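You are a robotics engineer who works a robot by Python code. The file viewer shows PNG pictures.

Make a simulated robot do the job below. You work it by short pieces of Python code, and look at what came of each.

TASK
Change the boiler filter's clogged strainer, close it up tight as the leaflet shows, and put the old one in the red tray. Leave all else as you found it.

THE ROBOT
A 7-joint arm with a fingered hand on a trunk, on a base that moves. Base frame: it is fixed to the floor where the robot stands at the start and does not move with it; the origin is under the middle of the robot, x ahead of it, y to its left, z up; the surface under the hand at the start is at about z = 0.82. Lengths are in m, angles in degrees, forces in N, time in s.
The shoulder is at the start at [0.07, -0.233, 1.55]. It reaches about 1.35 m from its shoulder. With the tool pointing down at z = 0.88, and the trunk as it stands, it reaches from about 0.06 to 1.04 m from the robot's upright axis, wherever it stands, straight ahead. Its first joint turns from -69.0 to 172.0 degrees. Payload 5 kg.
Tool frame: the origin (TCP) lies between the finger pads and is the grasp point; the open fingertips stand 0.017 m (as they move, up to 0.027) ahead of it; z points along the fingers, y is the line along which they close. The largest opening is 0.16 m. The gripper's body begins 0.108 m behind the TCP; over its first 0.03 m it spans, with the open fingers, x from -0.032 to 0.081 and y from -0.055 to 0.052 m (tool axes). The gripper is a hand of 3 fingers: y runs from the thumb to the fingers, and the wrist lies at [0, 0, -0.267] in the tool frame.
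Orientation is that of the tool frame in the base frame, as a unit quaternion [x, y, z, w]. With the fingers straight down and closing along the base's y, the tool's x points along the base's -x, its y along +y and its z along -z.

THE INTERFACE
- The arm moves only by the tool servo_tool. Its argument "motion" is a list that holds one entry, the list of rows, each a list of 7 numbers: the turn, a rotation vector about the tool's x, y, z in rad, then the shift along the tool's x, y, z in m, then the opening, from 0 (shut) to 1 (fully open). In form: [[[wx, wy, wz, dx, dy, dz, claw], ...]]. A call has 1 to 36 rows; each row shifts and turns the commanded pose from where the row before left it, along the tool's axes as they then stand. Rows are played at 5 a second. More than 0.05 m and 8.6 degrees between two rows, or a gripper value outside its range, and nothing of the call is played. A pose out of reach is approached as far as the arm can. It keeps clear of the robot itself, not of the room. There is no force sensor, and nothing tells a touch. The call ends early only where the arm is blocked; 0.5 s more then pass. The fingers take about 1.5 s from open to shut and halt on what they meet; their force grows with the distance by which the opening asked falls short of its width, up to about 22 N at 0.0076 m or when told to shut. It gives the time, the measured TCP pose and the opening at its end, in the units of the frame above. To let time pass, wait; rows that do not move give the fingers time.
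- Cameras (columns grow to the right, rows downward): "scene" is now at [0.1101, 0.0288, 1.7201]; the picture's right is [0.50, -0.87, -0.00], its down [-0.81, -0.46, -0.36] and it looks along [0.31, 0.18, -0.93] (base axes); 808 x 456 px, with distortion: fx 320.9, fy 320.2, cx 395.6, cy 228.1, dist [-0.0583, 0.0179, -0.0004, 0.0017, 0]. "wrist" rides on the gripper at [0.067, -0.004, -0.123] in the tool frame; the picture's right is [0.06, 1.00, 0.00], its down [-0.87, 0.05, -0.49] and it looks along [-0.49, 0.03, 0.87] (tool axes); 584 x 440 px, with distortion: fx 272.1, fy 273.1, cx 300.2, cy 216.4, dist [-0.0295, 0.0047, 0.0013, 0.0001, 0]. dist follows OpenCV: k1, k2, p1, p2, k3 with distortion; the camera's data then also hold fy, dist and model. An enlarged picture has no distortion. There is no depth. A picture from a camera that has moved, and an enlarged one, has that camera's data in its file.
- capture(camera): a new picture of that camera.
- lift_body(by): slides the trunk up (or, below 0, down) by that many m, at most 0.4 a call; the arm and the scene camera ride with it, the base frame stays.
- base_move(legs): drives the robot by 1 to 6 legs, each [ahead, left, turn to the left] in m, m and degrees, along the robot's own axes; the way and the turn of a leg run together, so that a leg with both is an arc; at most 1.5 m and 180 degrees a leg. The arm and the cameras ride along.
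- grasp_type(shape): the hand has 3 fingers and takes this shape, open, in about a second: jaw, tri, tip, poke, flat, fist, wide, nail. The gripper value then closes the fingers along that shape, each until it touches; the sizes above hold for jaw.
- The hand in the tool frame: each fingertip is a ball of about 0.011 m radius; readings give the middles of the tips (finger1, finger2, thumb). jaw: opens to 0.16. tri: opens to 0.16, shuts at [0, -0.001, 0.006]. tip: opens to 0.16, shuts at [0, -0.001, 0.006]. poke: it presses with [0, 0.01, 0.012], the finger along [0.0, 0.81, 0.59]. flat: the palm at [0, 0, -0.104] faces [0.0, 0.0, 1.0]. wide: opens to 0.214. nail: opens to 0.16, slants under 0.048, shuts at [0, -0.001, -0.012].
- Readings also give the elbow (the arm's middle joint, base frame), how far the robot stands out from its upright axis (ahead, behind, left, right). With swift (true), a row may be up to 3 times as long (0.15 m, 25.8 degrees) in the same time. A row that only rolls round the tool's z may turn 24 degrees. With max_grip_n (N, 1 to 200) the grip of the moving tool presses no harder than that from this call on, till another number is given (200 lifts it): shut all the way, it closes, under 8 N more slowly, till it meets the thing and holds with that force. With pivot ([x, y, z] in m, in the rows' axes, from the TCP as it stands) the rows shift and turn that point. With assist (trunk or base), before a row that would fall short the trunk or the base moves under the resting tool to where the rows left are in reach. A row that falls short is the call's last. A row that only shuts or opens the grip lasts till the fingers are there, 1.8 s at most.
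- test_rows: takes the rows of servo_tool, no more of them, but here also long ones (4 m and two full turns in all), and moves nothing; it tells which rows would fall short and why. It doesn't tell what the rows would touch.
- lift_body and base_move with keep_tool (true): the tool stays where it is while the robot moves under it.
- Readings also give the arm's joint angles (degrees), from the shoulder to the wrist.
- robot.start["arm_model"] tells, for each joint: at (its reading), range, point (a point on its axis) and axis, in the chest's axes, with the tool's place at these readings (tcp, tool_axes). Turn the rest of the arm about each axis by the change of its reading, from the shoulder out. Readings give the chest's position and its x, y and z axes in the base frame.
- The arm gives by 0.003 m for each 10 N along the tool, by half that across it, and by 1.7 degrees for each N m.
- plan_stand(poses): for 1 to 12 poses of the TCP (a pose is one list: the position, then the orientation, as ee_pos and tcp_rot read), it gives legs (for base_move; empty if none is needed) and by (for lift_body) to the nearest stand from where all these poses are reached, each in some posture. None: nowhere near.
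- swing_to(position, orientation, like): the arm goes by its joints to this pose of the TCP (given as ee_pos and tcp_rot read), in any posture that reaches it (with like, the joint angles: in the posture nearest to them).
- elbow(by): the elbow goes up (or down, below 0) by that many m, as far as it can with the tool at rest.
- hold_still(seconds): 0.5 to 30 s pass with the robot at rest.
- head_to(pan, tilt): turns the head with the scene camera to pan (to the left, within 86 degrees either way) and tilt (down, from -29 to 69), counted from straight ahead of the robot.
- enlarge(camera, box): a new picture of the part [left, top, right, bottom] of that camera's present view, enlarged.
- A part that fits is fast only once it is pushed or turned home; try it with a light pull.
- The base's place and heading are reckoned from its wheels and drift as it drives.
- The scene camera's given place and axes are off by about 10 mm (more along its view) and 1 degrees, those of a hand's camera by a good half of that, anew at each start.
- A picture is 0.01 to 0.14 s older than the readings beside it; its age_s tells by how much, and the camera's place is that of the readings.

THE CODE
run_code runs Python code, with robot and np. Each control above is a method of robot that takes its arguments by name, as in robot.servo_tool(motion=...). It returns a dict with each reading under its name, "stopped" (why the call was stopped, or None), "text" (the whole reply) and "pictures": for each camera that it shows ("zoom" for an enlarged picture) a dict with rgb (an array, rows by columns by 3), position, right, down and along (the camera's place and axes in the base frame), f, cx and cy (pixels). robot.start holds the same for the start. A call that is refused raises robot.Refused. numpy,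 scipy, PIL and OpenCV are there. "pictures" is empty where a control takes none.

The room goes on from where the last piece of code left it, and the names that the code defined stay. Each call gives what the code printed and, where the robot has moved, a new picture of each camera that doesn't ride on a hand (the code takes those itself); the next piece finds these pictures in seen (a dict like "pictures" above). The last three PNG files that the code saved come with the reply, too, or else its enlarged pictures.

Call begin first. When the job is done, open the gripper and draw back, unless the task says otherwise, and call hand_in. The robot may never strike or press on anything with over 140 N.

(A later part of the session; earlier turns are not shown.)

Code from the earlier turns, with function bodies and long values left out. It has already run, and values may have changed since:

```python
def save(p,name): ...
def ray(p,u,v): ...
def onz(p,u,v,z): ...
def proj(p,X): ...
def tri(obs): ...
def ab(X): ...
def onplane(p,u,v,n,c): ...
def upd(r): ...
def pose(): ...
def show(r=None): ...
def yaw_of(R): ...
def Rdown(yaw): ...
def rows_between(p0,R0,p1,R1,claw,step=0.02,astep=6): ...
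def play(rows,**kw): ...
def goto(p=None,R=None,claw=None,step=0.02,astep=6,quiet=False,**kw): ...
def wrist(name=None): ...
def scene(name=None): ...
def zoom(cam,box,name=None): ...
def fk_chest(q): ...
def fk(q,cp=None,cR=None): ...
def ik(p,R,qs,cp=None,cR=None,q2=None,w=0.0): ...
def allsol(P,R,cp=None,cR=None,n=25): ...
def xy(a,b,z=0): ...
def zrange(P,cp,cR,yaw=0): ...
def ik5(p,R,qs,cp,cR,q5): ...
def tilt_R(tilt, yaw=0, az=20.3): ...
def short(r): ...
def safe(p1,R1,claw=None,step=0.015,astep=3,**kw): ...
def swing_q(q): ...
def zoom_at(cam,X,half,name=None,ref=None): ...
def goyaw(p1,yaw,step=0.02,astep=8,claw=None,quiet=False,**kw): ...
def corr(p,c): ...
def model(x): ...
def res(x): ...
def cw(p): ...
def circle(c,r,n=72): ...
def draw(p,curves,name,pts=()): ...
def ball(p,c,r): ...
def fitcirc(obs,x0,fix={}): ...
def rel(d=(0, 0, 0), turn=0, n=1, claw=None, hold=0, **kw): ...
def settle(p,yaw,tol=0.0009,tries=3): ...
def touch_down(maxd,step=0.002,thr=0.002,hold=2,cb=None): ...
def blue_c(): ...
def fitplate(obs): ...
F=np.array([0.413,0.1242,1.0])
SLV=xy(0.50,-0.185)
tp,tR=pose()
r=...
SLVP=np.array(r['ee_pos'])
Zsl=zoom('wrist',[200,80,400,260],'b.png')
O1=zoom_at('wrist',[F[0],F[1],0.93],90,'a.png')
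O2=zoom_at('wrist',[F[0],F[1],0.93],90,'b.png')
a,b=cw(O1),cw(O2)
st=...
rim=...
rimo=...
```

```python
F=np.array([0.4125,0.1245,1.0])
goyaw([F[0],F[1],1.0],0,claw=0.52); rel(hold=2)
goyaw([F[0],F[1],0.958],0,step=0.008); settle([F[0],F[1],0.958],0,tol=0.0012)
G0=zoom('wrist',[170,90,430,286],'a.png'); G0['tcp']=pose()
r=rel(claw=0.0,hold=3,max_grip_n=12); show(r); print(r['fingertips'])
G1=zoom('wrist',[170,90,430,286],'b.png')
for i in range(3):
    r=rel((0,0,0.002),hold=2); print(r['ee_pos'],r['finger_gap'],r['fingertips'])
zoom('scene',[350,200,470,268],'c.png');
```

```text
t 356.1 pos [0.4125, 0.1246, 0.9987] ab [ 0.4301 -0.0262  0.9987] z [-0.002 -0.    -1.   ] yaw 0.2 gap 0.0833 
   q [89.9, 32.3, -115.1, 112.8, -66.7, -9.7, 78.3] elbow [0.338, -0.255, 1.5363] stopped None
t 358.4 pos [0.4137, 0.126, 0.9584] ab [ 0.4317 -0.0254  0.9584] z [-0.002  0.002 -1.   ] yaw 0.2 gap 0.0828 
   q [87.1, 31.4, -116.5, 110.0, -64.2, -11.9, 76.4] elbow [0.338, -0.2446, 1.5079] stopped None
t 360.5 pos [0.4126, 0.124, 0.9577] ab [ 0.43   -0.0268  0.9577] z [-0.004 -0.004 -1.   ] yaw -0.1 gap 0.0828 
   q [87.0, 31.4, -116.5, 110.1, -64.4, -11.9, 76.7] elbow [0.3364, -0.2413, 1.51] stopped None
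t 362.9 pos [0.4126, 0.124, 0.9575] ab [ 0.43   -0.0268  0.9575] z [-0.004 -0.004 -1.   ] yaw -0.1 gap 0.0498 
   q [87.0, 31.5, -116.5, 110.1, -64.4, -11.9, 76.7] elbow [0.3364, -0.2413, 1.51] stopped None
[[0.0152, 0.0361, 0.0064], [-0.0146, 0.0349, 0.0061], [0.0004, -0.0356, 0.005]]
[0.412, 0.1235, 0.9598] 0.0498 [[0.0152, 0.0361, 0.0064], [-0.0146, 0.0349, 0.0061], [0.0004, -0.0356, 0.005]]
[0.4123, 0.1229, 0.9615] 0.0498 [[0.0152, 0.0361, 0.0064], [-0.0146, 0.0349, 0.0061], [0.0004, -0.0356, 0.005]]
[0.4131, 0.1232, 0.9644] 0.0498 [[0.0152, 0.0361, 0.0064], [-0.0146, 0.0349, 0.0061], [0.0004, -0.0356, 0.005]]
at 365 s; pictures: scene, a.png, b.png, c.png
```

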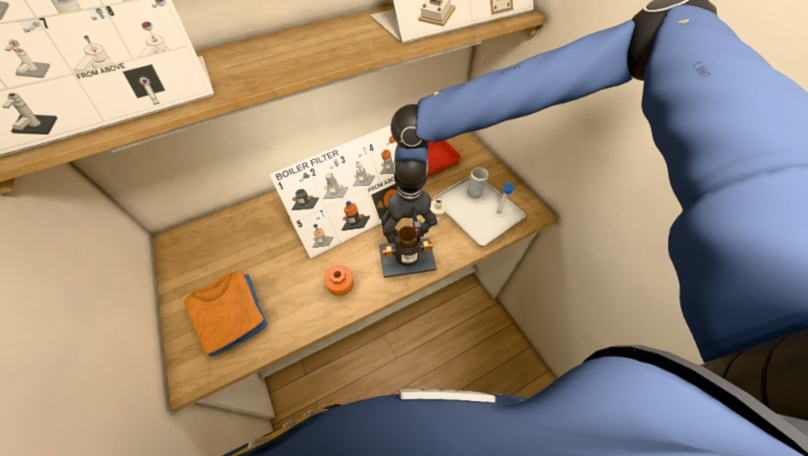

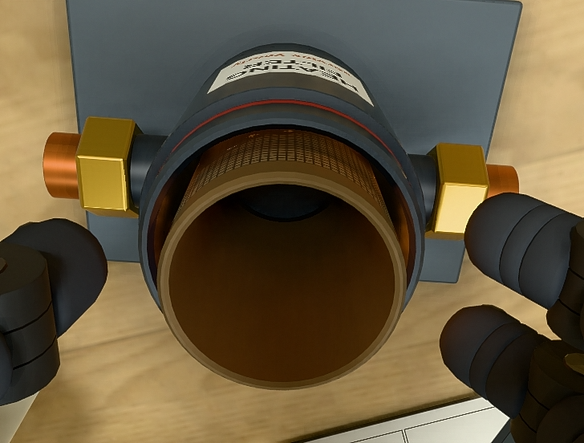

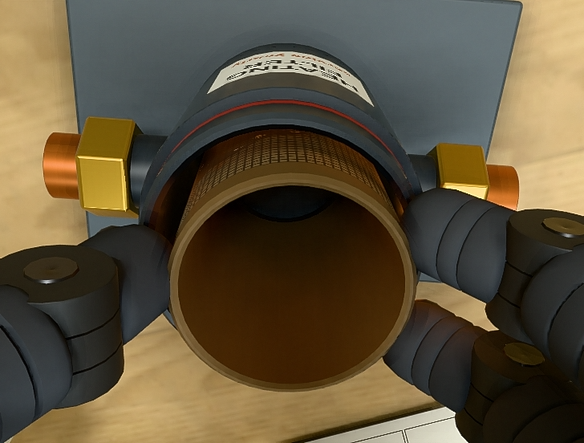

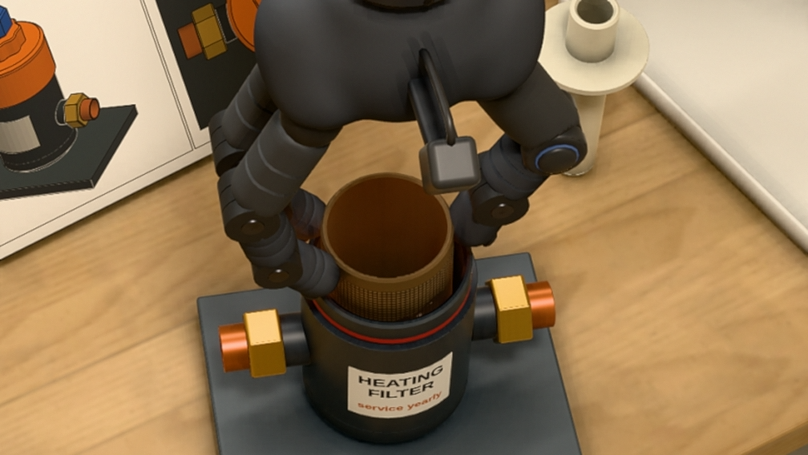

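```python
r=rel((0,0,0.04),n=8,hold=1); show(r)
zoom('wrist',[170,90,430,286],'a.png')
r=rel((0,0,0.10),n=12,hold=1); show(r)
zoom('scene',[335,175,485,260],'b.png'); Gold=zoom('wrist',[170,70,430,266],'c.png')
```

```text
t 366.9 pos [0.414, 0.1235, 1.0049] ab [ 0.4311 -0.0278  1.0049] z [-0.002 -0.002 -1.   ] yaw -0.1 gap 0.0498 
   q [90.4, 32.3, -115.3, 113.0, -66.8, -9.4, 78.8] elbow [0.3377, -0.2536, 1.541] stopped None
t 369.7 pos [0.4131, 0.124, 1.1047] ab [ 0.4305 -0.027   1.1047] z [-0.002 -0.002 -1.   ] yaw -0.1 gap 0.0498 
   q [98.6, 34.0, -111.5, 118.3, -72.2, -1.6, 82.8] elbow [0.3261, -0.2672, 1.6022] stopped None
at 370 s; pictures: scene, a.png, b.png, c.png
```

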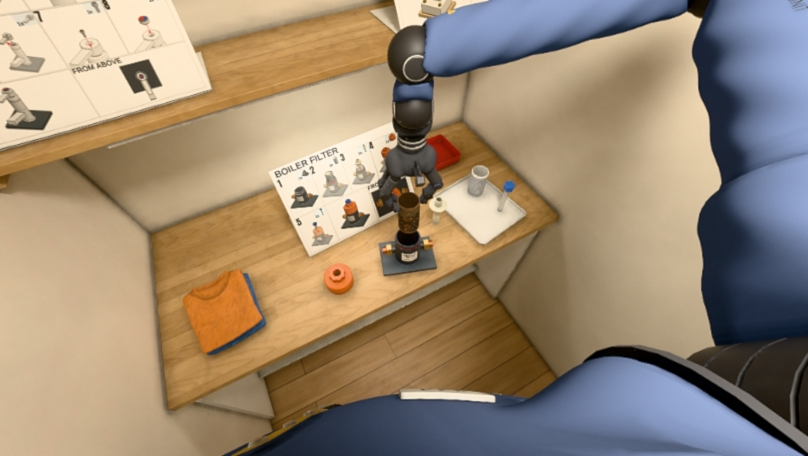

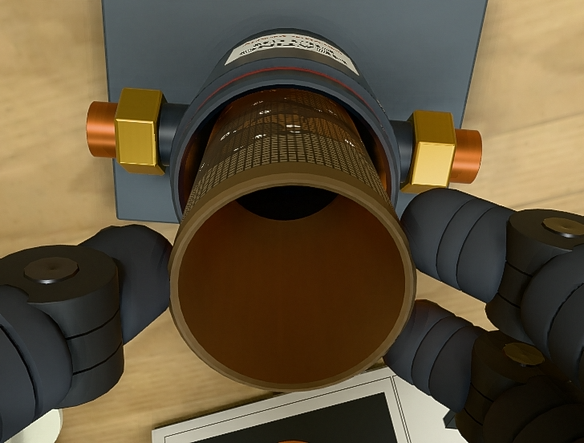

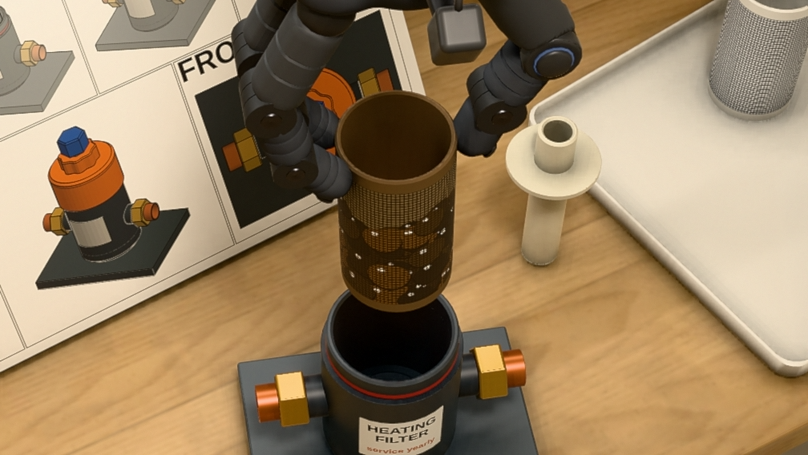

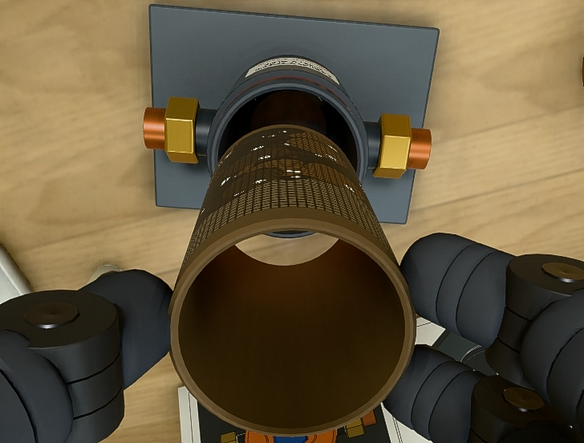

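```python
OLD=xy(0.415,-0.305)
goyaw(OLD+[0,0,1.11],110,step=0.015,astep=6)
goyaw(OLD+[0,0,0.96],110,step=0.012); rel(hold=1)
goyaw(OLD+[0,0,0.943],110,step=0.006); rel(hold=1)
hit=touch_down(0.02,step=0.002,thr=0.0028); print(hit)
zoom_at('scene',OLD+[0,0,0.88],60,'a.png'); wrist('b.png');
```

```text
t 374.1 pos [0.4946, -0.1425, 1.1079] ab [ 0.4144 -0.3052  1.1079] z [-0.0061  0.0018 -1.    ] yaw 109.8 gap 0.0494 
   q [107.6, 51.7, -125.8, 105.9, -66.3, 4.6, -58.0] elbow [0.2032, -0.4069, 1.6429] stopped None
t 377.2 pos [0.4963, -0.1429, 0.9615] ab [ 0.4159 -0.3062  0.9615] z [ 0.0028  0.0005 -1.    ] yaw 110.2 gap 0.0494 
   q [91.6, 50.3, -121.1, 98.9, -60.2, -3.8, -62.8] elbow [0.2262, -0.398, 1.5423] stopped None
t 378.8 pos [0.4954, -0.1397, 0.9418] ab [ 0.4162 -0.3029  0.9418] z [ 0.0023  0.0033 -1.    ] yaw 110.2 gap 0.0494 
   q [89.8, 49.8, -121.2, 97.9, -58.9, -4.6, -63.2] elbow [0.2276, -0.3928, 1.5292] stopped None
0.94 [0.4954, -0.139, 0.9396] -0.0004 0.0494 
0.938 [0.4944, -0.1409, 0.9379] -0.0001 0.0494 
0.936 [0.4958, -0.1409, 0.9373] 0.0013 0.0494 
0.934 [0.4952, -0.1416, 0.9341] 0.0001 0.0494 
0.932 [0.4952, -0.14, 0.9326] 0.0006 0.0495 
0.93 [0.495, -0.1387, 0.9316] 0.0016 0.0495 
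0.928 [0.4954, -0.1406, 0.93] 0.002 0.0495 
0.926 [0.4961, -0.1392, 0.9297] 0.0037 0.0495 
True
at 385 s; pictures: scene, a.png, b.png
```

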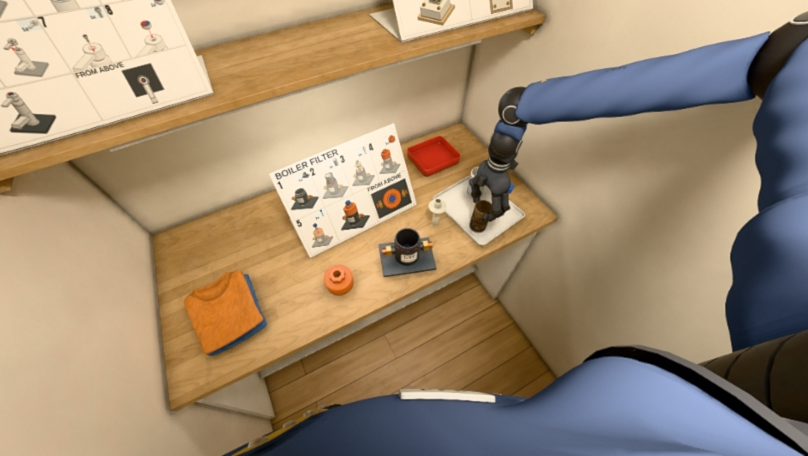

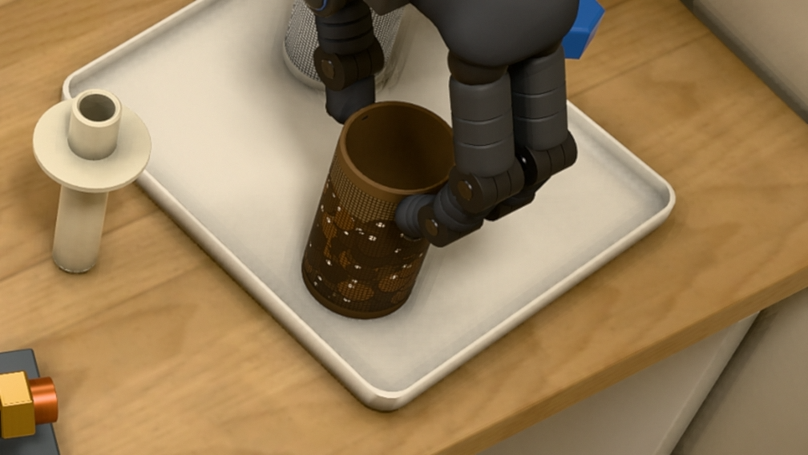

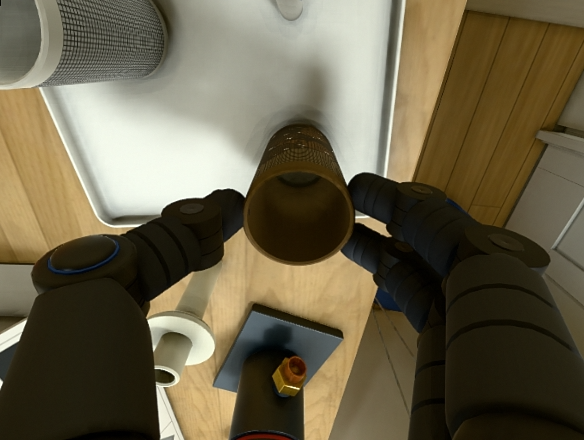

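```python
rel((0,0,0.0035),hold=1)
rel(claw=0.36,hold=1); r=rel(claw=0.48,hold=1); OLDP=np.array(r['ee_pos']); show(r)
rel((0,0,0.03),n=4); rel((0,0,0.06),n=3,hold=1)
N=np.array([0.6405,-0.1725])
goyaw([N[0],N[1],1.01],20,claw=0.52); rel(hold=2)
goyaw([N[0],N[1],0.965],20,step=0.01); settle([N[0],N[1],0.965],20,tol=0.0012)
G2=zoom('wrist',[170,70,430,266],'a.png'); G2['tcp']=pose()
```

```text
t 387.4 pos [0.4942, -0.1388, 0.93] ab [ 0.4154 -0.3016  0.93  ] z [ 0.0028  0.0005 -1.    ] yaw 110.2 gap 0.0761 
   q [88.7, 49.3, -121.1, 97.0, -58.1, -5.0, -63.6] elbow [0.2315, -0.3865, 1.5235] stopped None
t 392.6 pos [0.6397, -0.1714, 1.0107] ab [ 0.5405 -0.3827  1.0107] z [-0.0033 -0.0046 -1.    ] yaw 19.8 gap 0.0831 
   q [88.4, 43.5, -109.2, 76.5, -70.1, 3.0, 13.9] elbow [0.275, -0.3447, 1.5208] stopped None
t 394.9 pos [0.6396, -0.1736, 0.9651] ab [ 0.5396 -0.3847  0.9651] z [-0.0056 -0.003  -1.    ] yaw 19.8 gap 0.0831 
   q [85.0, 42.4, -109.3, 73.9, -67.4, 2.2, 12.7] elbow [0.2765, -0.3358, 1.4932] stopped None
t 399.0 pos [0.6409, -0.1719, 0.9662] ab [ 0.5415 -0.3836  0.9662] z [-0.0082  0.0006 -1.    ] yaw 20.0 gap 0.0831 
   q [85.0, 42.4, -109.1, 73.7, -67.6, 2.4, 12.5] elbow [0.2774, -0.3359, 1.4943] stopped None
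at 399 s; pictures: scene, a.png
```

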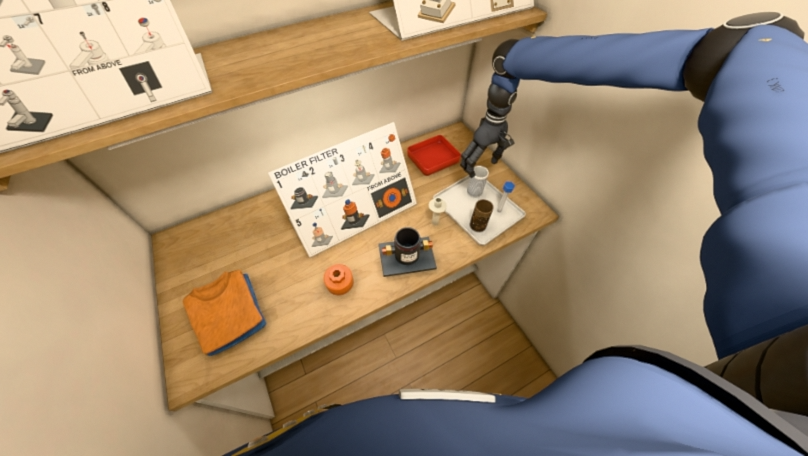

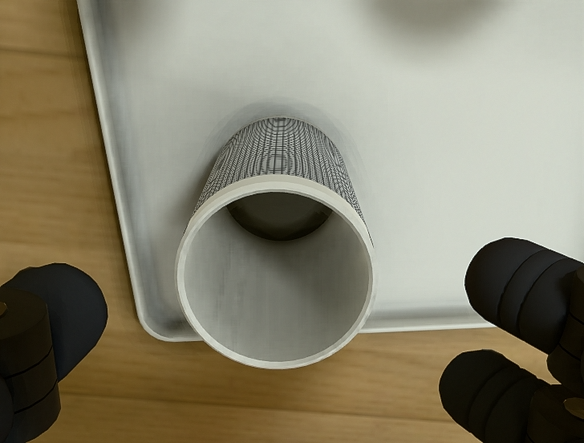

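```python
c=fitcirc([(cw(G2),[(184,277),(369,277),(277,192),(276,362)])],[.6405,-.1725,.932,.0263],fix=dict(r=0.0263))
tp,tR=pose(); tgt=np.array([c[0],c[1],0.930])+tR.apply([0,-0.0012,0])
goyaw(tgt,20,step=0.008); settle(tgt,20,tol=0.0012)
zoom('wrist',[170,90,430,286],'a.png')
r=rel(claw=0.0,hold=3,max_grip_n=12); show(r); print(r['fingertips']); NEWZ=r['ee_pos'][2]
G3=zoom('wrist',[170,90,430,286],'b.png')
r=rel((0,0,0.02),n=4,hold=1); show(r)
zoom_at('scene',[N[0],N[1],0.9],60,'c.png');
```

```text
circle [ 0.6426 -0.1739  0.9328  0.0263] res [-0. -0.  0.  0.]
t 400.6 pos [0.6421, -0.1774, 0.9311] ab [ 0.5407 -0.3891  0.9311] z [ 0.  0. -1.] yaw 19.9 gap 0.0831 
   q [82.4, 41.6, -109.2, 71.3, -65.1, 1.8, 11.2] elbow [0.2796, -0.3308, 1.4758] stopped None
t 403.7 pos [0.6419, -0.1747, 0.9303] ab [ 0.5414 -0.3865  0.9303] z [ 0.  0. -1.] yaw 19.9 gap 0.0831 
   q [83.4, 41.3, -110.7, 71.6, -64.4, 2.6, 11.9] elbow [0.2833, -0.3266, 1.4789] stopped None
t 406.1 pos [0.6419, -0.1747, 0.9302] ab [ 0.5414 -0.3865  0.9302] z [ 0.  0. -1.] yaw 19.9 gap 0.0489 
   q [83.3, 41.4, -110.7, 71.6, -64.4, 2.6, 11.9] elbow [0.2833, -0.3266, 1.4789] stopped None
[[0.0152, 0.0352, 0.0063], [-0.0161, 0.0358, 0.0055], [0.0003, -0.0356, 0.0046]]
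t 407.4 pos [0.6423, -0.174, 0.9499] ab [ 0.542  -0.386   0.9499] z [ 0.002   0.0003 -1.    ] yaw 19.9 gap 0.0489 
   q [84.6, 42.1, -110.2, 73.0, -65.8, 2.5, 12.3] elbow [0.2796, -0.3339, 1.4862] stopped None
at 407 s; pictures: scene, a.png, b.png, c.png
```

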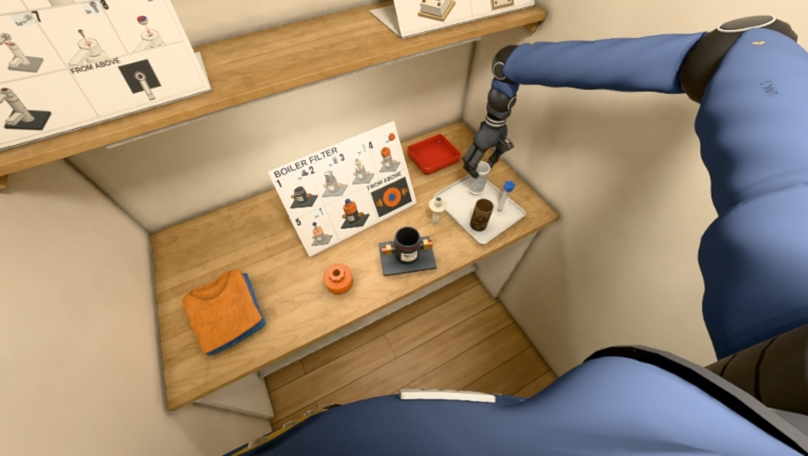

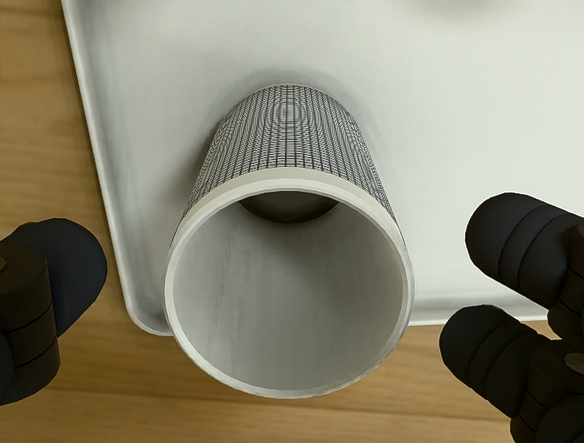

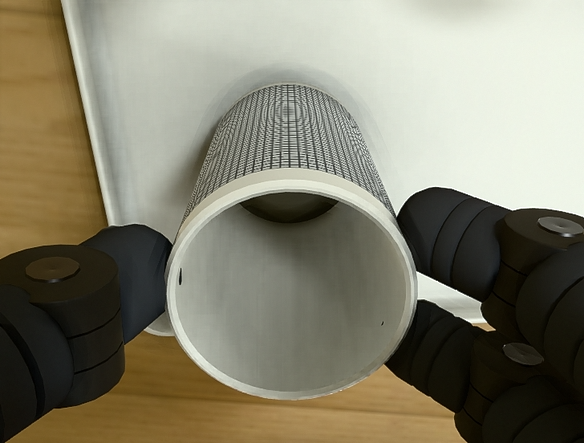

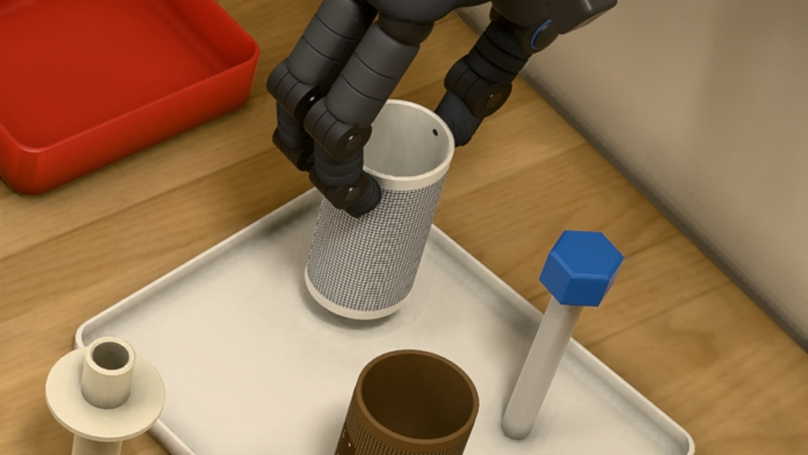

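```python
goyaw(xy(0.53,-0.375,1.10),20,step=0.012)
goyaw([F[0],F[1]-0.001,1.10],0,step=0.015,astep=4); rel(hold=1)
goyaw([F[0],F[1]-0.001,1.058],0,step=0.008); settle([F[0],F[1]-0.001,1.058],0,tol=0.0012)
G4=zoom('wrist',[170,70,430,266],'a.png'); G4['tcp']=pose()
zoom('scene',[345,190,475,263],'b.png');
```

```text
t 410.3 pos [0.6257, -0.169, 1.0989] ab [ 0.5282 -0.3756  1.0989] z [ 0.002   0.0003 -1.    ] yaw 19.9 gap 0.0489 
   q [96.0, 45.9, -111.4, 83.0, -73.4, 5.7, 17.3] elbow [0.2589, -0.3619, 1.5822] stopped None
t 415.7 pos [0.4119, 0.1233, 1.0975] ab [ 0.4291 -0.0273  1.0975] z [ 0.004 -0.002 -1.   ] yaw 0.3 gap 0.0489 
   q [96.7, 34.0, -111.3, 118.0, -72.2, -3.7, 82.2] elbow [0.3283, -0.2683, 1.5967] stopped None
t 417.7 pos [0.4119, 0.123, 1.0589] ab [ 0.429  -0.0275  1.0589] z [-0.002  0.    -1.   ] yaw -0.1 gap 0.0489 
   q [94.1, 33.4, -112.9, 116.0, -70.2, -6.0, 81.1] elbow [0.3326, -0.2621, 1.5744] stopped None
t 421.4 pos [0.4127, 0.1239, 1.0585] ab [ 0.4301 -0.027   1.0585] z [-0.002  0.002 -1.   ] yaw -0.1 gap 0.0489 
   q [94.0, 33.4, -112.7, 115.9, -70.1, -5.9, 81.0] elbow [0.3318, -0.2616, 1.573] stopped None
at 421 s; pictures: scene, a.png, b.png
```

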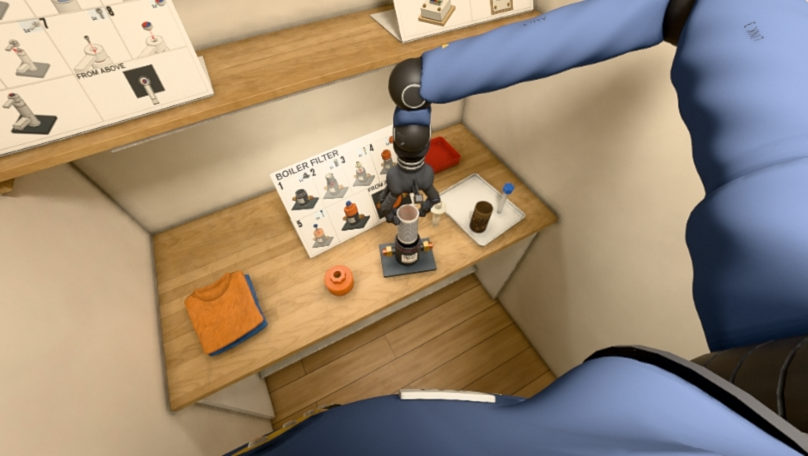

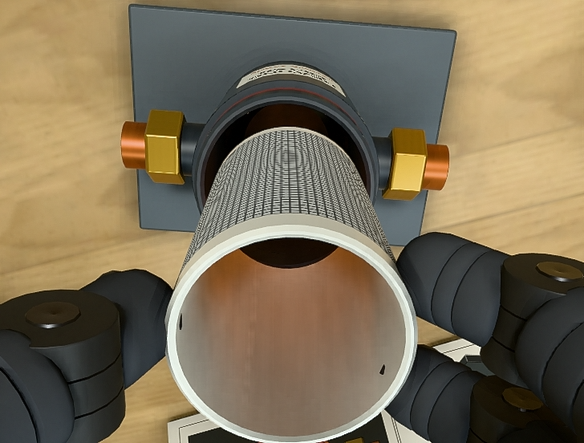

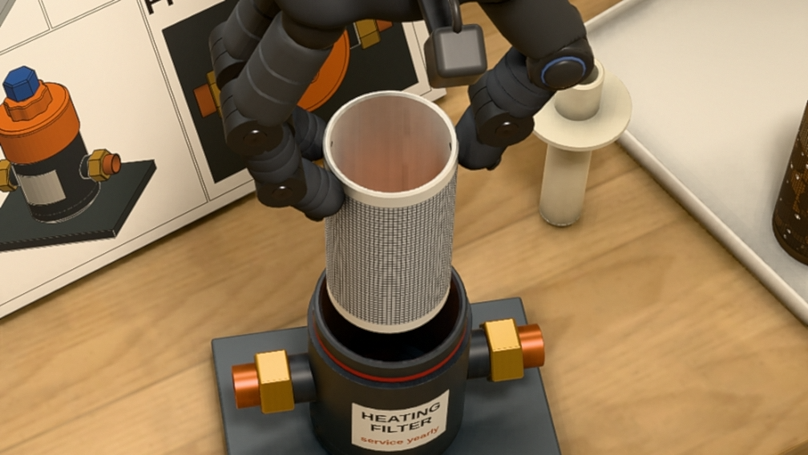

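```python
g=cw(G4)
bt=fitcirc([(g,[(288,127),(245,141),(335,148)])],[.413,.124,.953,.0285],fix=dict(r=0.0285,z=0.953))
rm=fitcirc([(g,[(288,101),(203,180),(370,185),(228,123),(348,127)])],[.413,.124,.938,.0335],fix=dict(z=0.938))
off=np.array([rm[0]-bt[0],rm[1]-bt[1],0]); print(off)
if np.linalg.norm(off)<0.004:
    rel(off*0.7+[0,0,-0.005],n=2,hold=1)
    r=rel((0,0,-0.025),n=7,hold=1); show(r)
    zoom('wrist',[170,70,430,266],'a.png')
    r=rel((0,0,-0.055),n=12,hold=2); show(r)
    zoom('wrist',[170,90,430,286],'b.png'); zoom('scene',[350,200,470,268],'c.png')
```

```text
circle [0.4123 0.1247 0.953  0.0285] res [ 1.2 -0.8 -0.7]
circle [0.4104 0.1247 0.938  0.0342] res [-0.6 -0.2 -0.1  0.5  0.3]
[-0.0019  0.      0.    ]
t 424.1 pos [0.4112, 0.1241, 1.028] ab [ 0.4287 -0.0263  1.028 ] z [-0.004  0.002 -1.   ] yaw -0.1 gap 0.0489 
   q [91.9, 32.8, -114.2, 114.5, -68.3, -7.9, 80.0] elbow [0.3326, -0.2597, 1.5546] stopped None
t 427.0 pos [0.4121, 0.1237, 0.9736] ab [ 0.4294 -0.027   0.9736] z [-0.004  0.002 -1.   ] yaw -0.1 gap 0.0489 
   q [89.2, 31.8, -116.3, 111.9, -65.4, -10.4, 78.2] elbow [0.3377, -0.2503, 1.5178] stopped None
at 427 s; pictures: scene, a.png, b.png, c.png
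```

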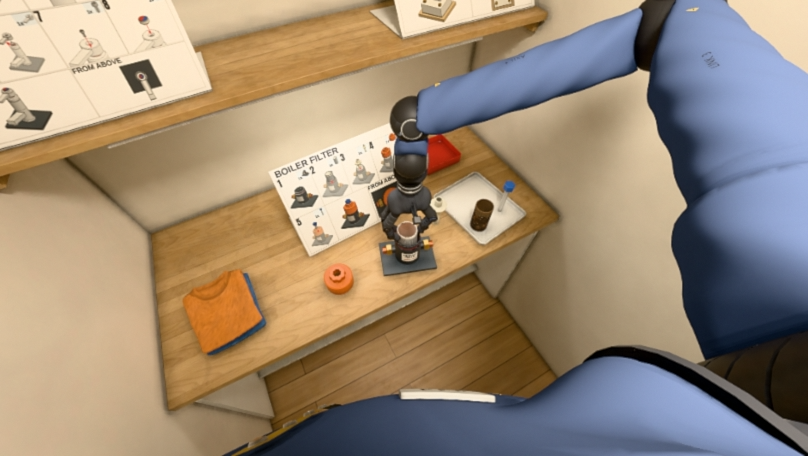

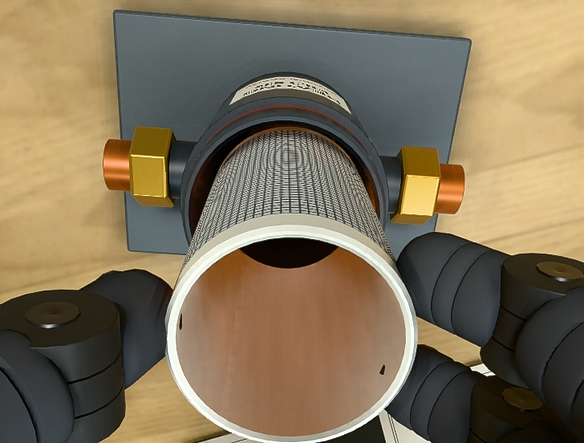

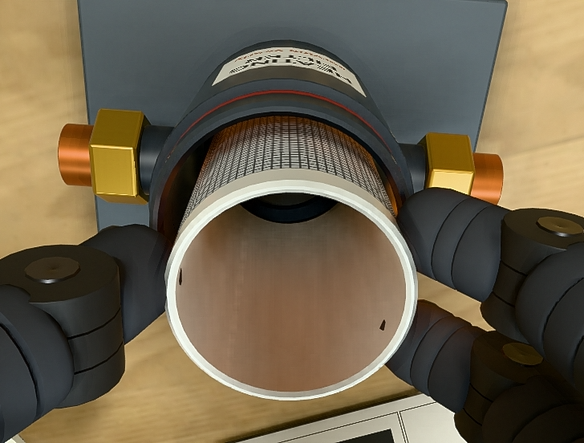

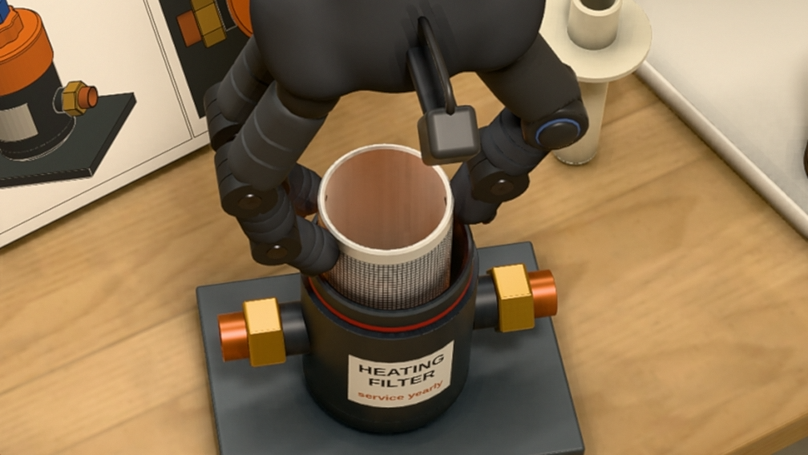

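```python
rel((0,-0.001,-0.004),n=2,hold=2); show()
hit=touch_down(0.02,step=0.002,thr=0.003); print(hit)
G5=zoom('wrist',[170,90,430,286],'a.png'); zoom('scene',[350,200,470,268],'b.png');
```

```text
t 427.9 pos [0.4115, 0.1227, 0.9693] ab [ 0.4285 -0.0277  0.9693] z [-0.004  0.002 -1.   ] yaw -0.1 gap 0.0489 
   q [88.9, 32.0, -116.4, 111.8, -65.2, -10.7, 77.9] elbow [0.3368, -0.2518, 1.5154] stopped None
0.9673 [0.4112, 0.1229, 0.9686] 0.0013 0.0478 
0.9653 [0.4116, 0.1221, 0.9647] -0.0006 0.0478 
0.9633 [0.4122, 0.1231, 0.9646] 0.0013 0.0478 
0.9613 [0.4113, 0.1243, 0.9626] 0.0013 0.0478 
0.9593 [0.4123, 0.1219, 0.9593] 0.0 0.0478 
0.9573 [0.4115, 0.1225, 0.9584] 0.0011 0.0478 
0.9553 [0.4116, 0.1228, 0.958] 0.0027 0.0484 
0.9533 [0.4111, 0.1232, 0.9576] 0.0043 0.0482 
True
at 434 s; pictures: scene, a.png, b.png
```

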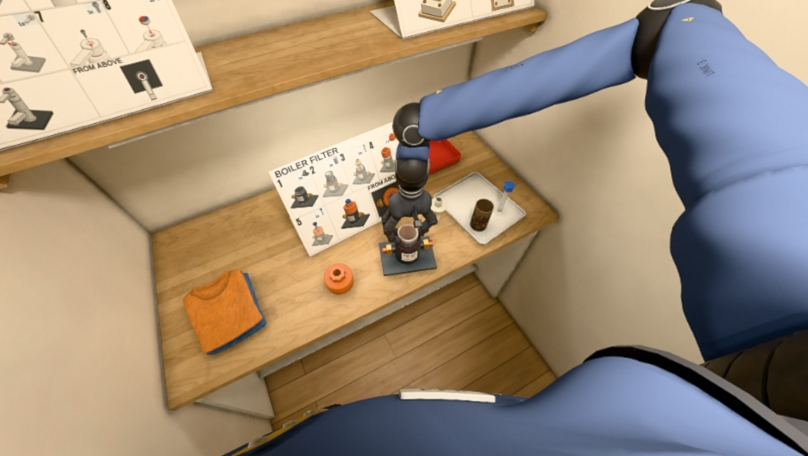

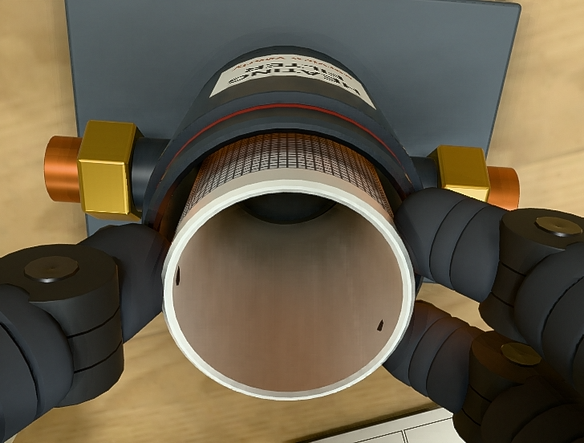

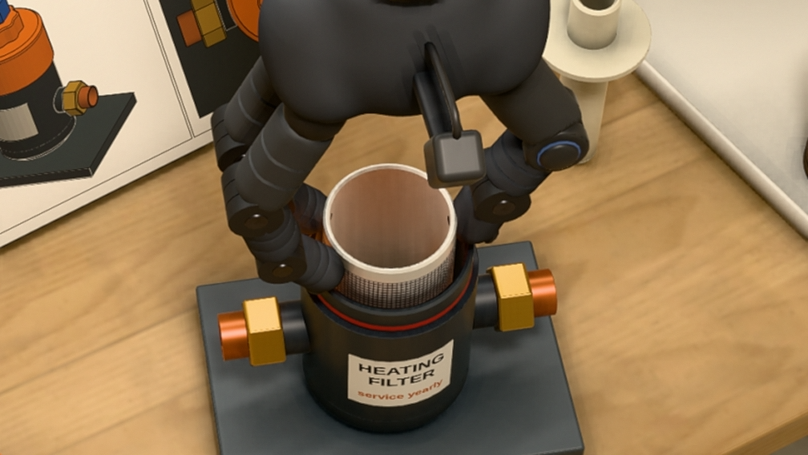

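```python
rel((0,0,0.004),hold=1)
rel(claw=0.36,hold=1); rel(claw=0.52,hold=1)
settle([0.4126,0.124,0.9577],0,tol=0.001)
G6=zoom('wrist',[170,90,430,286],'a.png'); G6['tcp']=pose()
rel((0,0,0.03),n=4); rel((0,0,0.05),n=3)
goyaw([0.4022,0.1956,1.037],0,claw=0.8); rel(hold=2)
O1n=zoom_at('wrist',[F[0],F[1],0.93],90,'b.png')
goyaw([0.402,0.0536,1.0407],0); rel(hold=2)
O2n=zoom_at('wrist',[F[0],F[1],0.93],90,'c.png')
Onew=zoom_at('scene',[F[0],F[1],0.92],60)
```

```text
t 440.0 pos [0.4119, 0.1219, 0.9577] ab [ 0.4286 -0.0286  0.9577] z [-0.002  0.002 -1.   ] yaw 0.3 gap 0.0821 
   q [87.8, 31.8, -116.4, 110.7, -64.6, -11.3, 76.5] elbow [0.3355, -0.2485, 1.5045] stopped None
t 443.7 pos [0.403, 0.1962, 1.0379] ab [0.446  0.0442 1.0379] z [ 0.002 -0.008 -1.   ] yaw -0.2 gap 0.1274 
   q [91.7, 25.7, -112.3, 113.7, -70.1, -7.4, 86.8] elbow [0.3646, -0.1954, 1.557] stopped None
t 447.0 pos [0.4007, 0.055, 1.0409] ab [ 0.3949 -0.0874  1.0409] z [ 0.     0.002 -1.   ] yaw -0.1 gap 0.1274 
   q [95.3, 40.4, -115.3, 118.6, -68.8, -7.0, 76.2] elbow [0.2927, -0.3218, 1.5641] stopped None
at 448 s; pictures: scene, a.png, b.png, c.png
```

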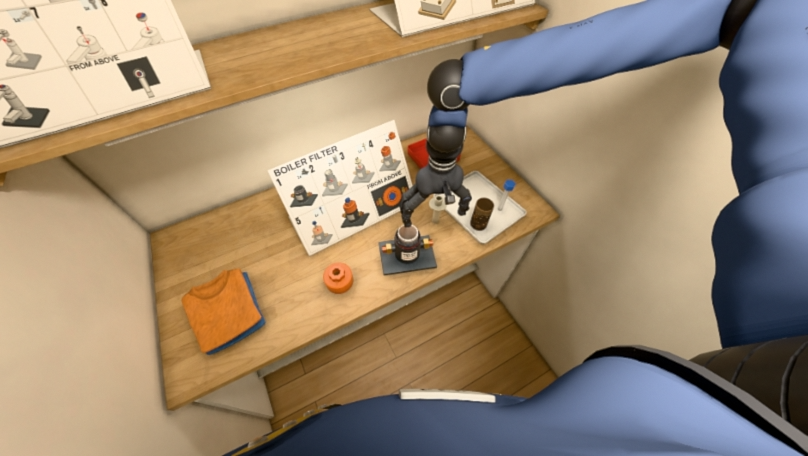

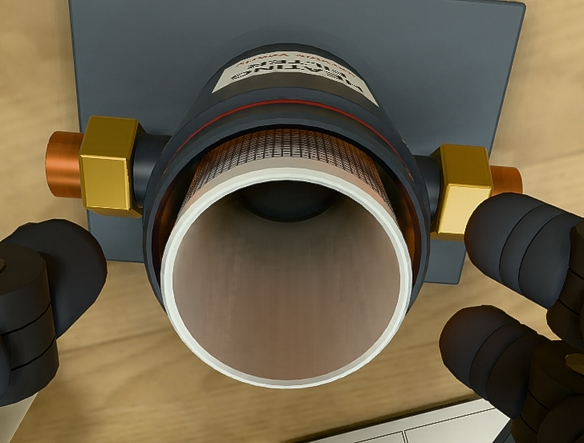

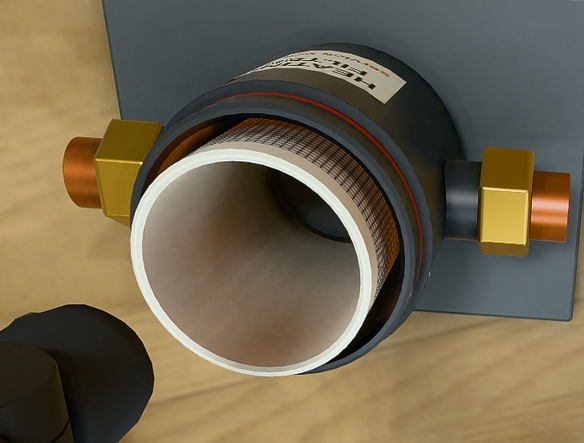

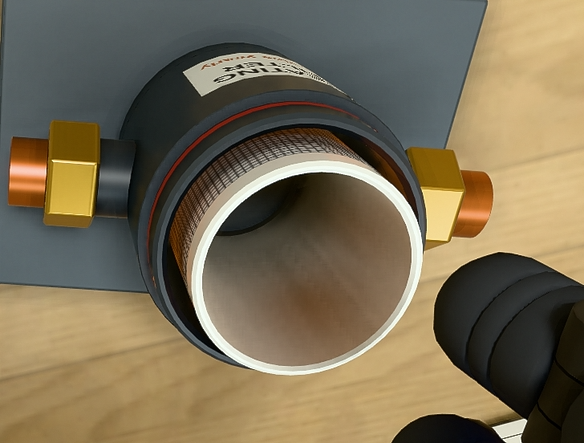

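```python
goyaw([SLVP[0],SLVP[1],1.02],50,claw=0.3); rel(hold=2)
goyaw([SLVP[0],SLVP[1],0.97],50,step=0.01); rel(hold=2)
tp,tR=Zsl['tcp']; hd=onz(cw(Zsl),288,360,0.9435); print(hd,tR.inv().apply(hd-tp))
tgt=np.array([hd[0],hd[1],0.9395])+tR.apply([-0.001,-0.002,0]); print(tgt)
goyaw(tgt+[0,0,0.015],50,step=0.008); settle(tgt+[0,0,0.015],50,tol=0.0012)
goyaw(tgt,50,step=0.005); rel(hold=2); show()
Zw=zoom('wrist',[200,80,400,260],'a.png')
```

```text
t 450.4 pos [0.5331, 0.0003, 1.0166] ab [ 0.5001 -0.1847  1.0166] z [-0.0062  0.0037 -1.    ] yaw 50.3 gap 0.0495 
   q [95.7, 37.7, -120.7, 99.0, -62.4, 0.5, 9.8] elbow [0.304, -0.299, 1.5792] stopped None
t 453.2 pos [0.5323, 0.0038, 0.9705] ab [ 0.5006 -0.1811  0.9705] z [ 0.001   0.0027 -1.    ] yaw 50.2 gap 0.0473 
   q [91.9, 36.8, -121.0, 96.6, -60.0, -2.1, 8.7] elbow [0.3136, -0.2941, 1.5489] stopped None
[0.5318 0.0017 0.9435] [ 0.001   0.0009 -0.0052]
[0.534  0.0012 0.9395]
t 454.9 pos [0.5343, 0.0002, 0.9544] ab [ 0.5012 -0.1852  0.9544] z [-0.0019 -0.0053 -1.    ] yaw 50.1 gap 0.0473 
   q [91.2, 36.1, -122.0, 95.3, -59.0, -2.2, 8.3] elbow [0.3156, -0.2886, 1.5391] stopped None
t 455.6 pos [0.5344, 0.0004, 0.9547] ab [ 0.5013 -0.185   0.9547] z [-0.0019 -0.0053 -1.    ] yaw 50.1 gap 0.0473 
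   q [91.2, 36.1, -122.0, 95.4, -59.0, -2.3, 8.3] elbow [0.3173, -0.2877, 1.5409] stopped None
t 456.9 pos [0.5356, 0.001, 0.9377] ab [ 0.5027 -0.1849  0.9377] z [ 0.0054  0.0025 -1.    ] yaw 49.7 gap 0.0473 
   q [89.8, 36.1, -121.9, 94.6, -57.8, -3.1, 8.1] elbow [0.3163, -0.29, 1.5298] stopped None
t 457.6 pos [0.5354, 0.0009, 0.9376] ab [ 0.5025 -0.1849  0.9376] z [ 0.0028  0.0035 -1.    ] yaw 49.9 gap 0.0473 
   q [89.8, 36.0, -122.0, 94.4, -57.9, -2.9, 7.9] elbow [0.3178, -0.2877, 1.5311] stopped None
at 458 s; pictures: scene, a.png
```

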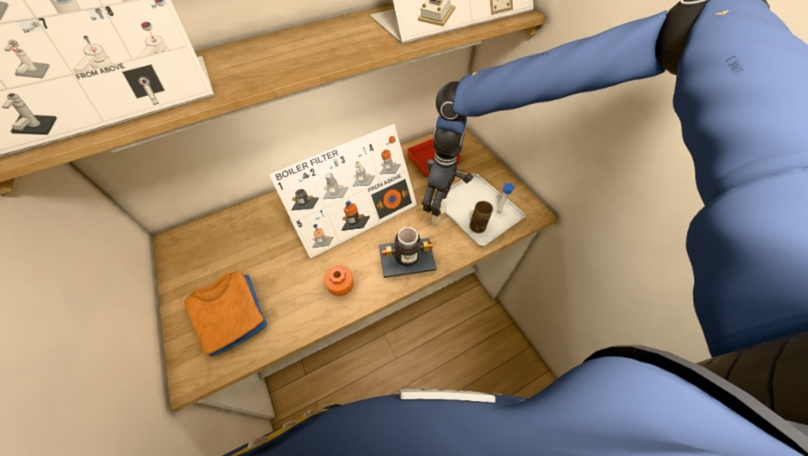

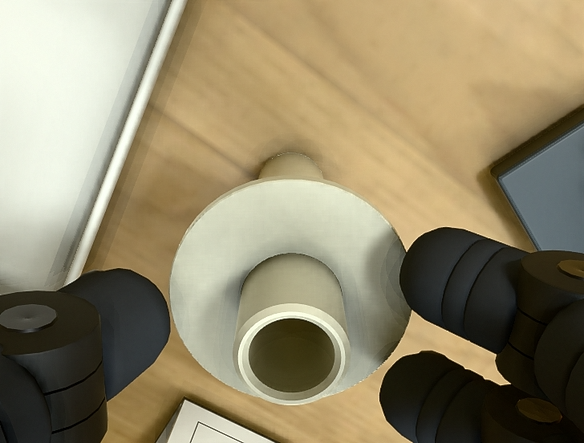

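```python
rel((0,0,0.002),hold=2); show()
for c in [0.18,0.13,0.10]:
    r=rel(claw=c,hold=0,max_grip_n=14)
r=rel(claw=0.0,hold=3); show(r); print(r['fingertips'])
Zw=zoom('wrist',[200,80,400,260],'a.png')
r=rel((0,0,0.02),n=4,hold=1); show(r)
Zw=zoom('wrist',[200,80,400,260],'b.png')
zoom_at('scene',SLV+[0,0,0.9],50,'c.png');
```

```text
t 458.3 pos [0.5345, 0.0014, 0.9407] ab [ 0.5018 -0.1841  0.9407] z [ 0.0028  0.0035 -1.    ] yaw 49.9 gap 0.0473 
   q [89.9, 36.0, -121.9, 94.5, -58.1, -2.8, 8.0] elbow [0.3163, -0.2873, 1.5303] stopped None
t 463.0 pos [0.5345, 0.0014, 0.9405] ab [ 0.5018 -0.1841  0.9405] z [ 0.0028  0.0035 -1.    ] yaw 49.9 gap 0.0161 
   q [89.9, 36.0, -121.9, 94.5, -58.1, -2.8, 8.0] elbow [0.3163, -0.2873, 1.5303] stopped None
[[0.0155, 0.0166, 0.0065], [-0.0147, 0.016, 0.0047], [0.0002, -0.0172, 0.0042]]
t 464.1 pos [0.5336, 0.0009, 0.9611] ab [ 0.5008 -0.1843  0.9611] z [ 0.0036  0.0017 -1.    ] yaw 49.9 gap 0.0161 
   q [91.3, 36.6, -121.2, 95.9, -59.5, -2.4, 8.6] elbow [0.3138, -0.2925, 1.5439] stopped None
at 464 s; pictures: scene, a.png, b.png, c.png
```

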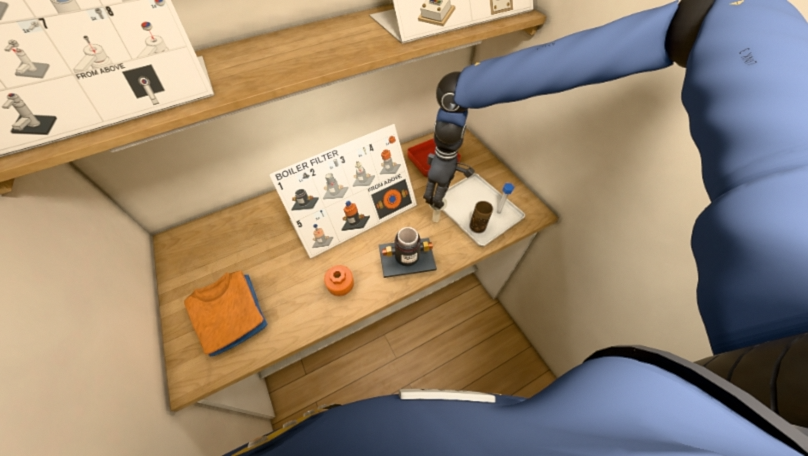

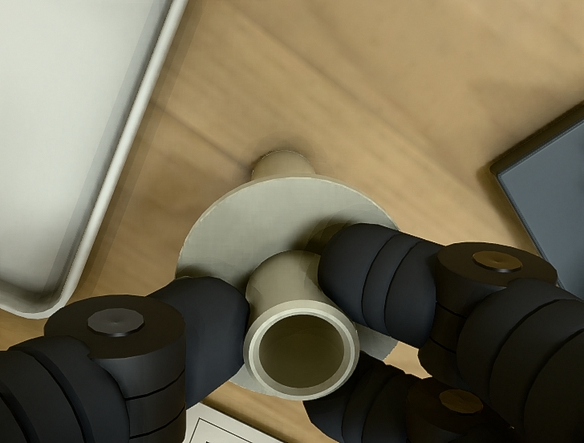

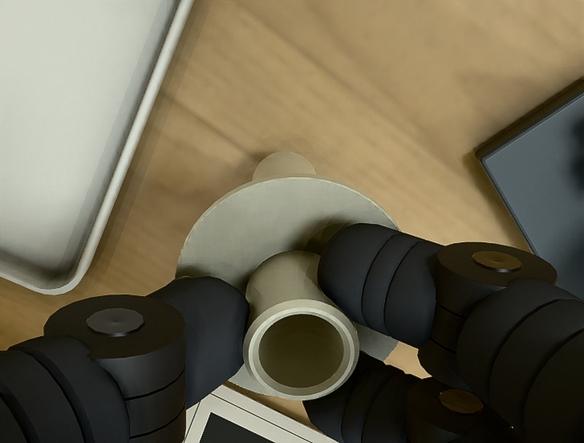

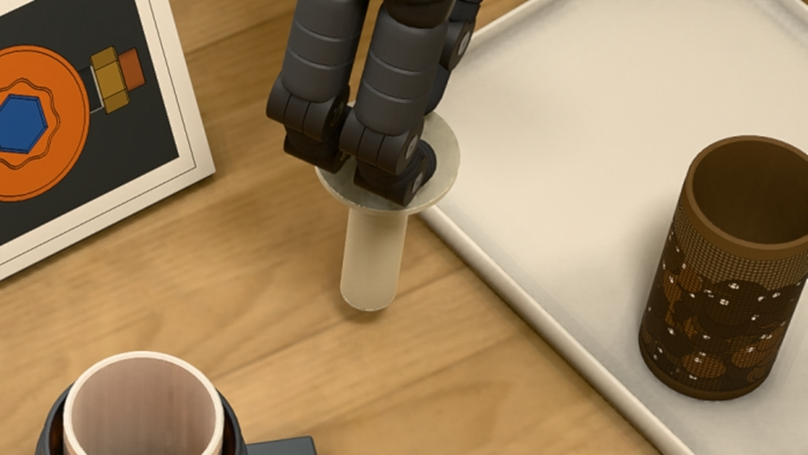

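```python
goyaw([SLVP[0],SLVP[1],1.115],50,step=0.012,quiet=True)
T=np.array([0.4125+0.001,0.1243-0.003])
goyaw([T[0],T[1],1.115],0,step=0.012,astep=5); rel(hold=1)
goyaw([T[0],T[1],1.085],0,step=0.008); rel(hold=1)
zoom('scene',[345,185,475,258],'a.png')
goyaw([T[0],T[1],1.0],0,step=0.008); settle([T[0],T[1],1.0],0,tol=0.0012)
G7=zoom('wrist',[200,100,400,250],'b.png'); G7['tcp']=pose(); zoom('scene',[350,195,470,263],'c.png');
```

```text
t 470.7 pos [0.4133, 0.12, 1.1146] ab [ 0.4293 -0.0308  1.1146] z [-0.006 -0.002 -1.   ] yaw 0.0 gap 0.016 
   q [98.3, 34.4, -110.9, 118.2, -72.7, -1.4, 82.2] elbow [0.3241, -0.269, 1.608] stopped None
t 472.4 pos [0.4144, 0.1202, 1.0825] ab [ 0.4304 -0.031   1.0825] z [ 0.002 -0.002 -1.   ] yaw 0.1 gap 0.0161 
   q [96.3, 33.8, -112.5, 117.1, -70.9, -4.2, 81.5] elbow [0.3279, -0.2668, 1.5926] stopped None
t 475.4 pos [0.4114, 0.1224, 1.0028] ab [ 0.4283 -0.0279  1.0028] z [ 0.  0. -1.] yaw -0.3 gap 0.0161 
   q [90.8, 32.5, -115.1, 113.5, -67.1, -9.3, 79.3] elbow [0.3363, -0.2573, 1.5365] stopped None
t 479.9 pos [0.414, 0.1229, 1.0] ab [ 0.4309 -0.0284  1.    ] z [ 0.  0. -1.] yaw 0.1 gap 0.0161 
   q [90.5, 32.7, -115.1, 113.2, -66.9, -9.4, 78.3] elbow [0.3314, -0.256, 1.5332] stopped None
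at 480 s; pictures: scene, a.png, b.png, c.png
```

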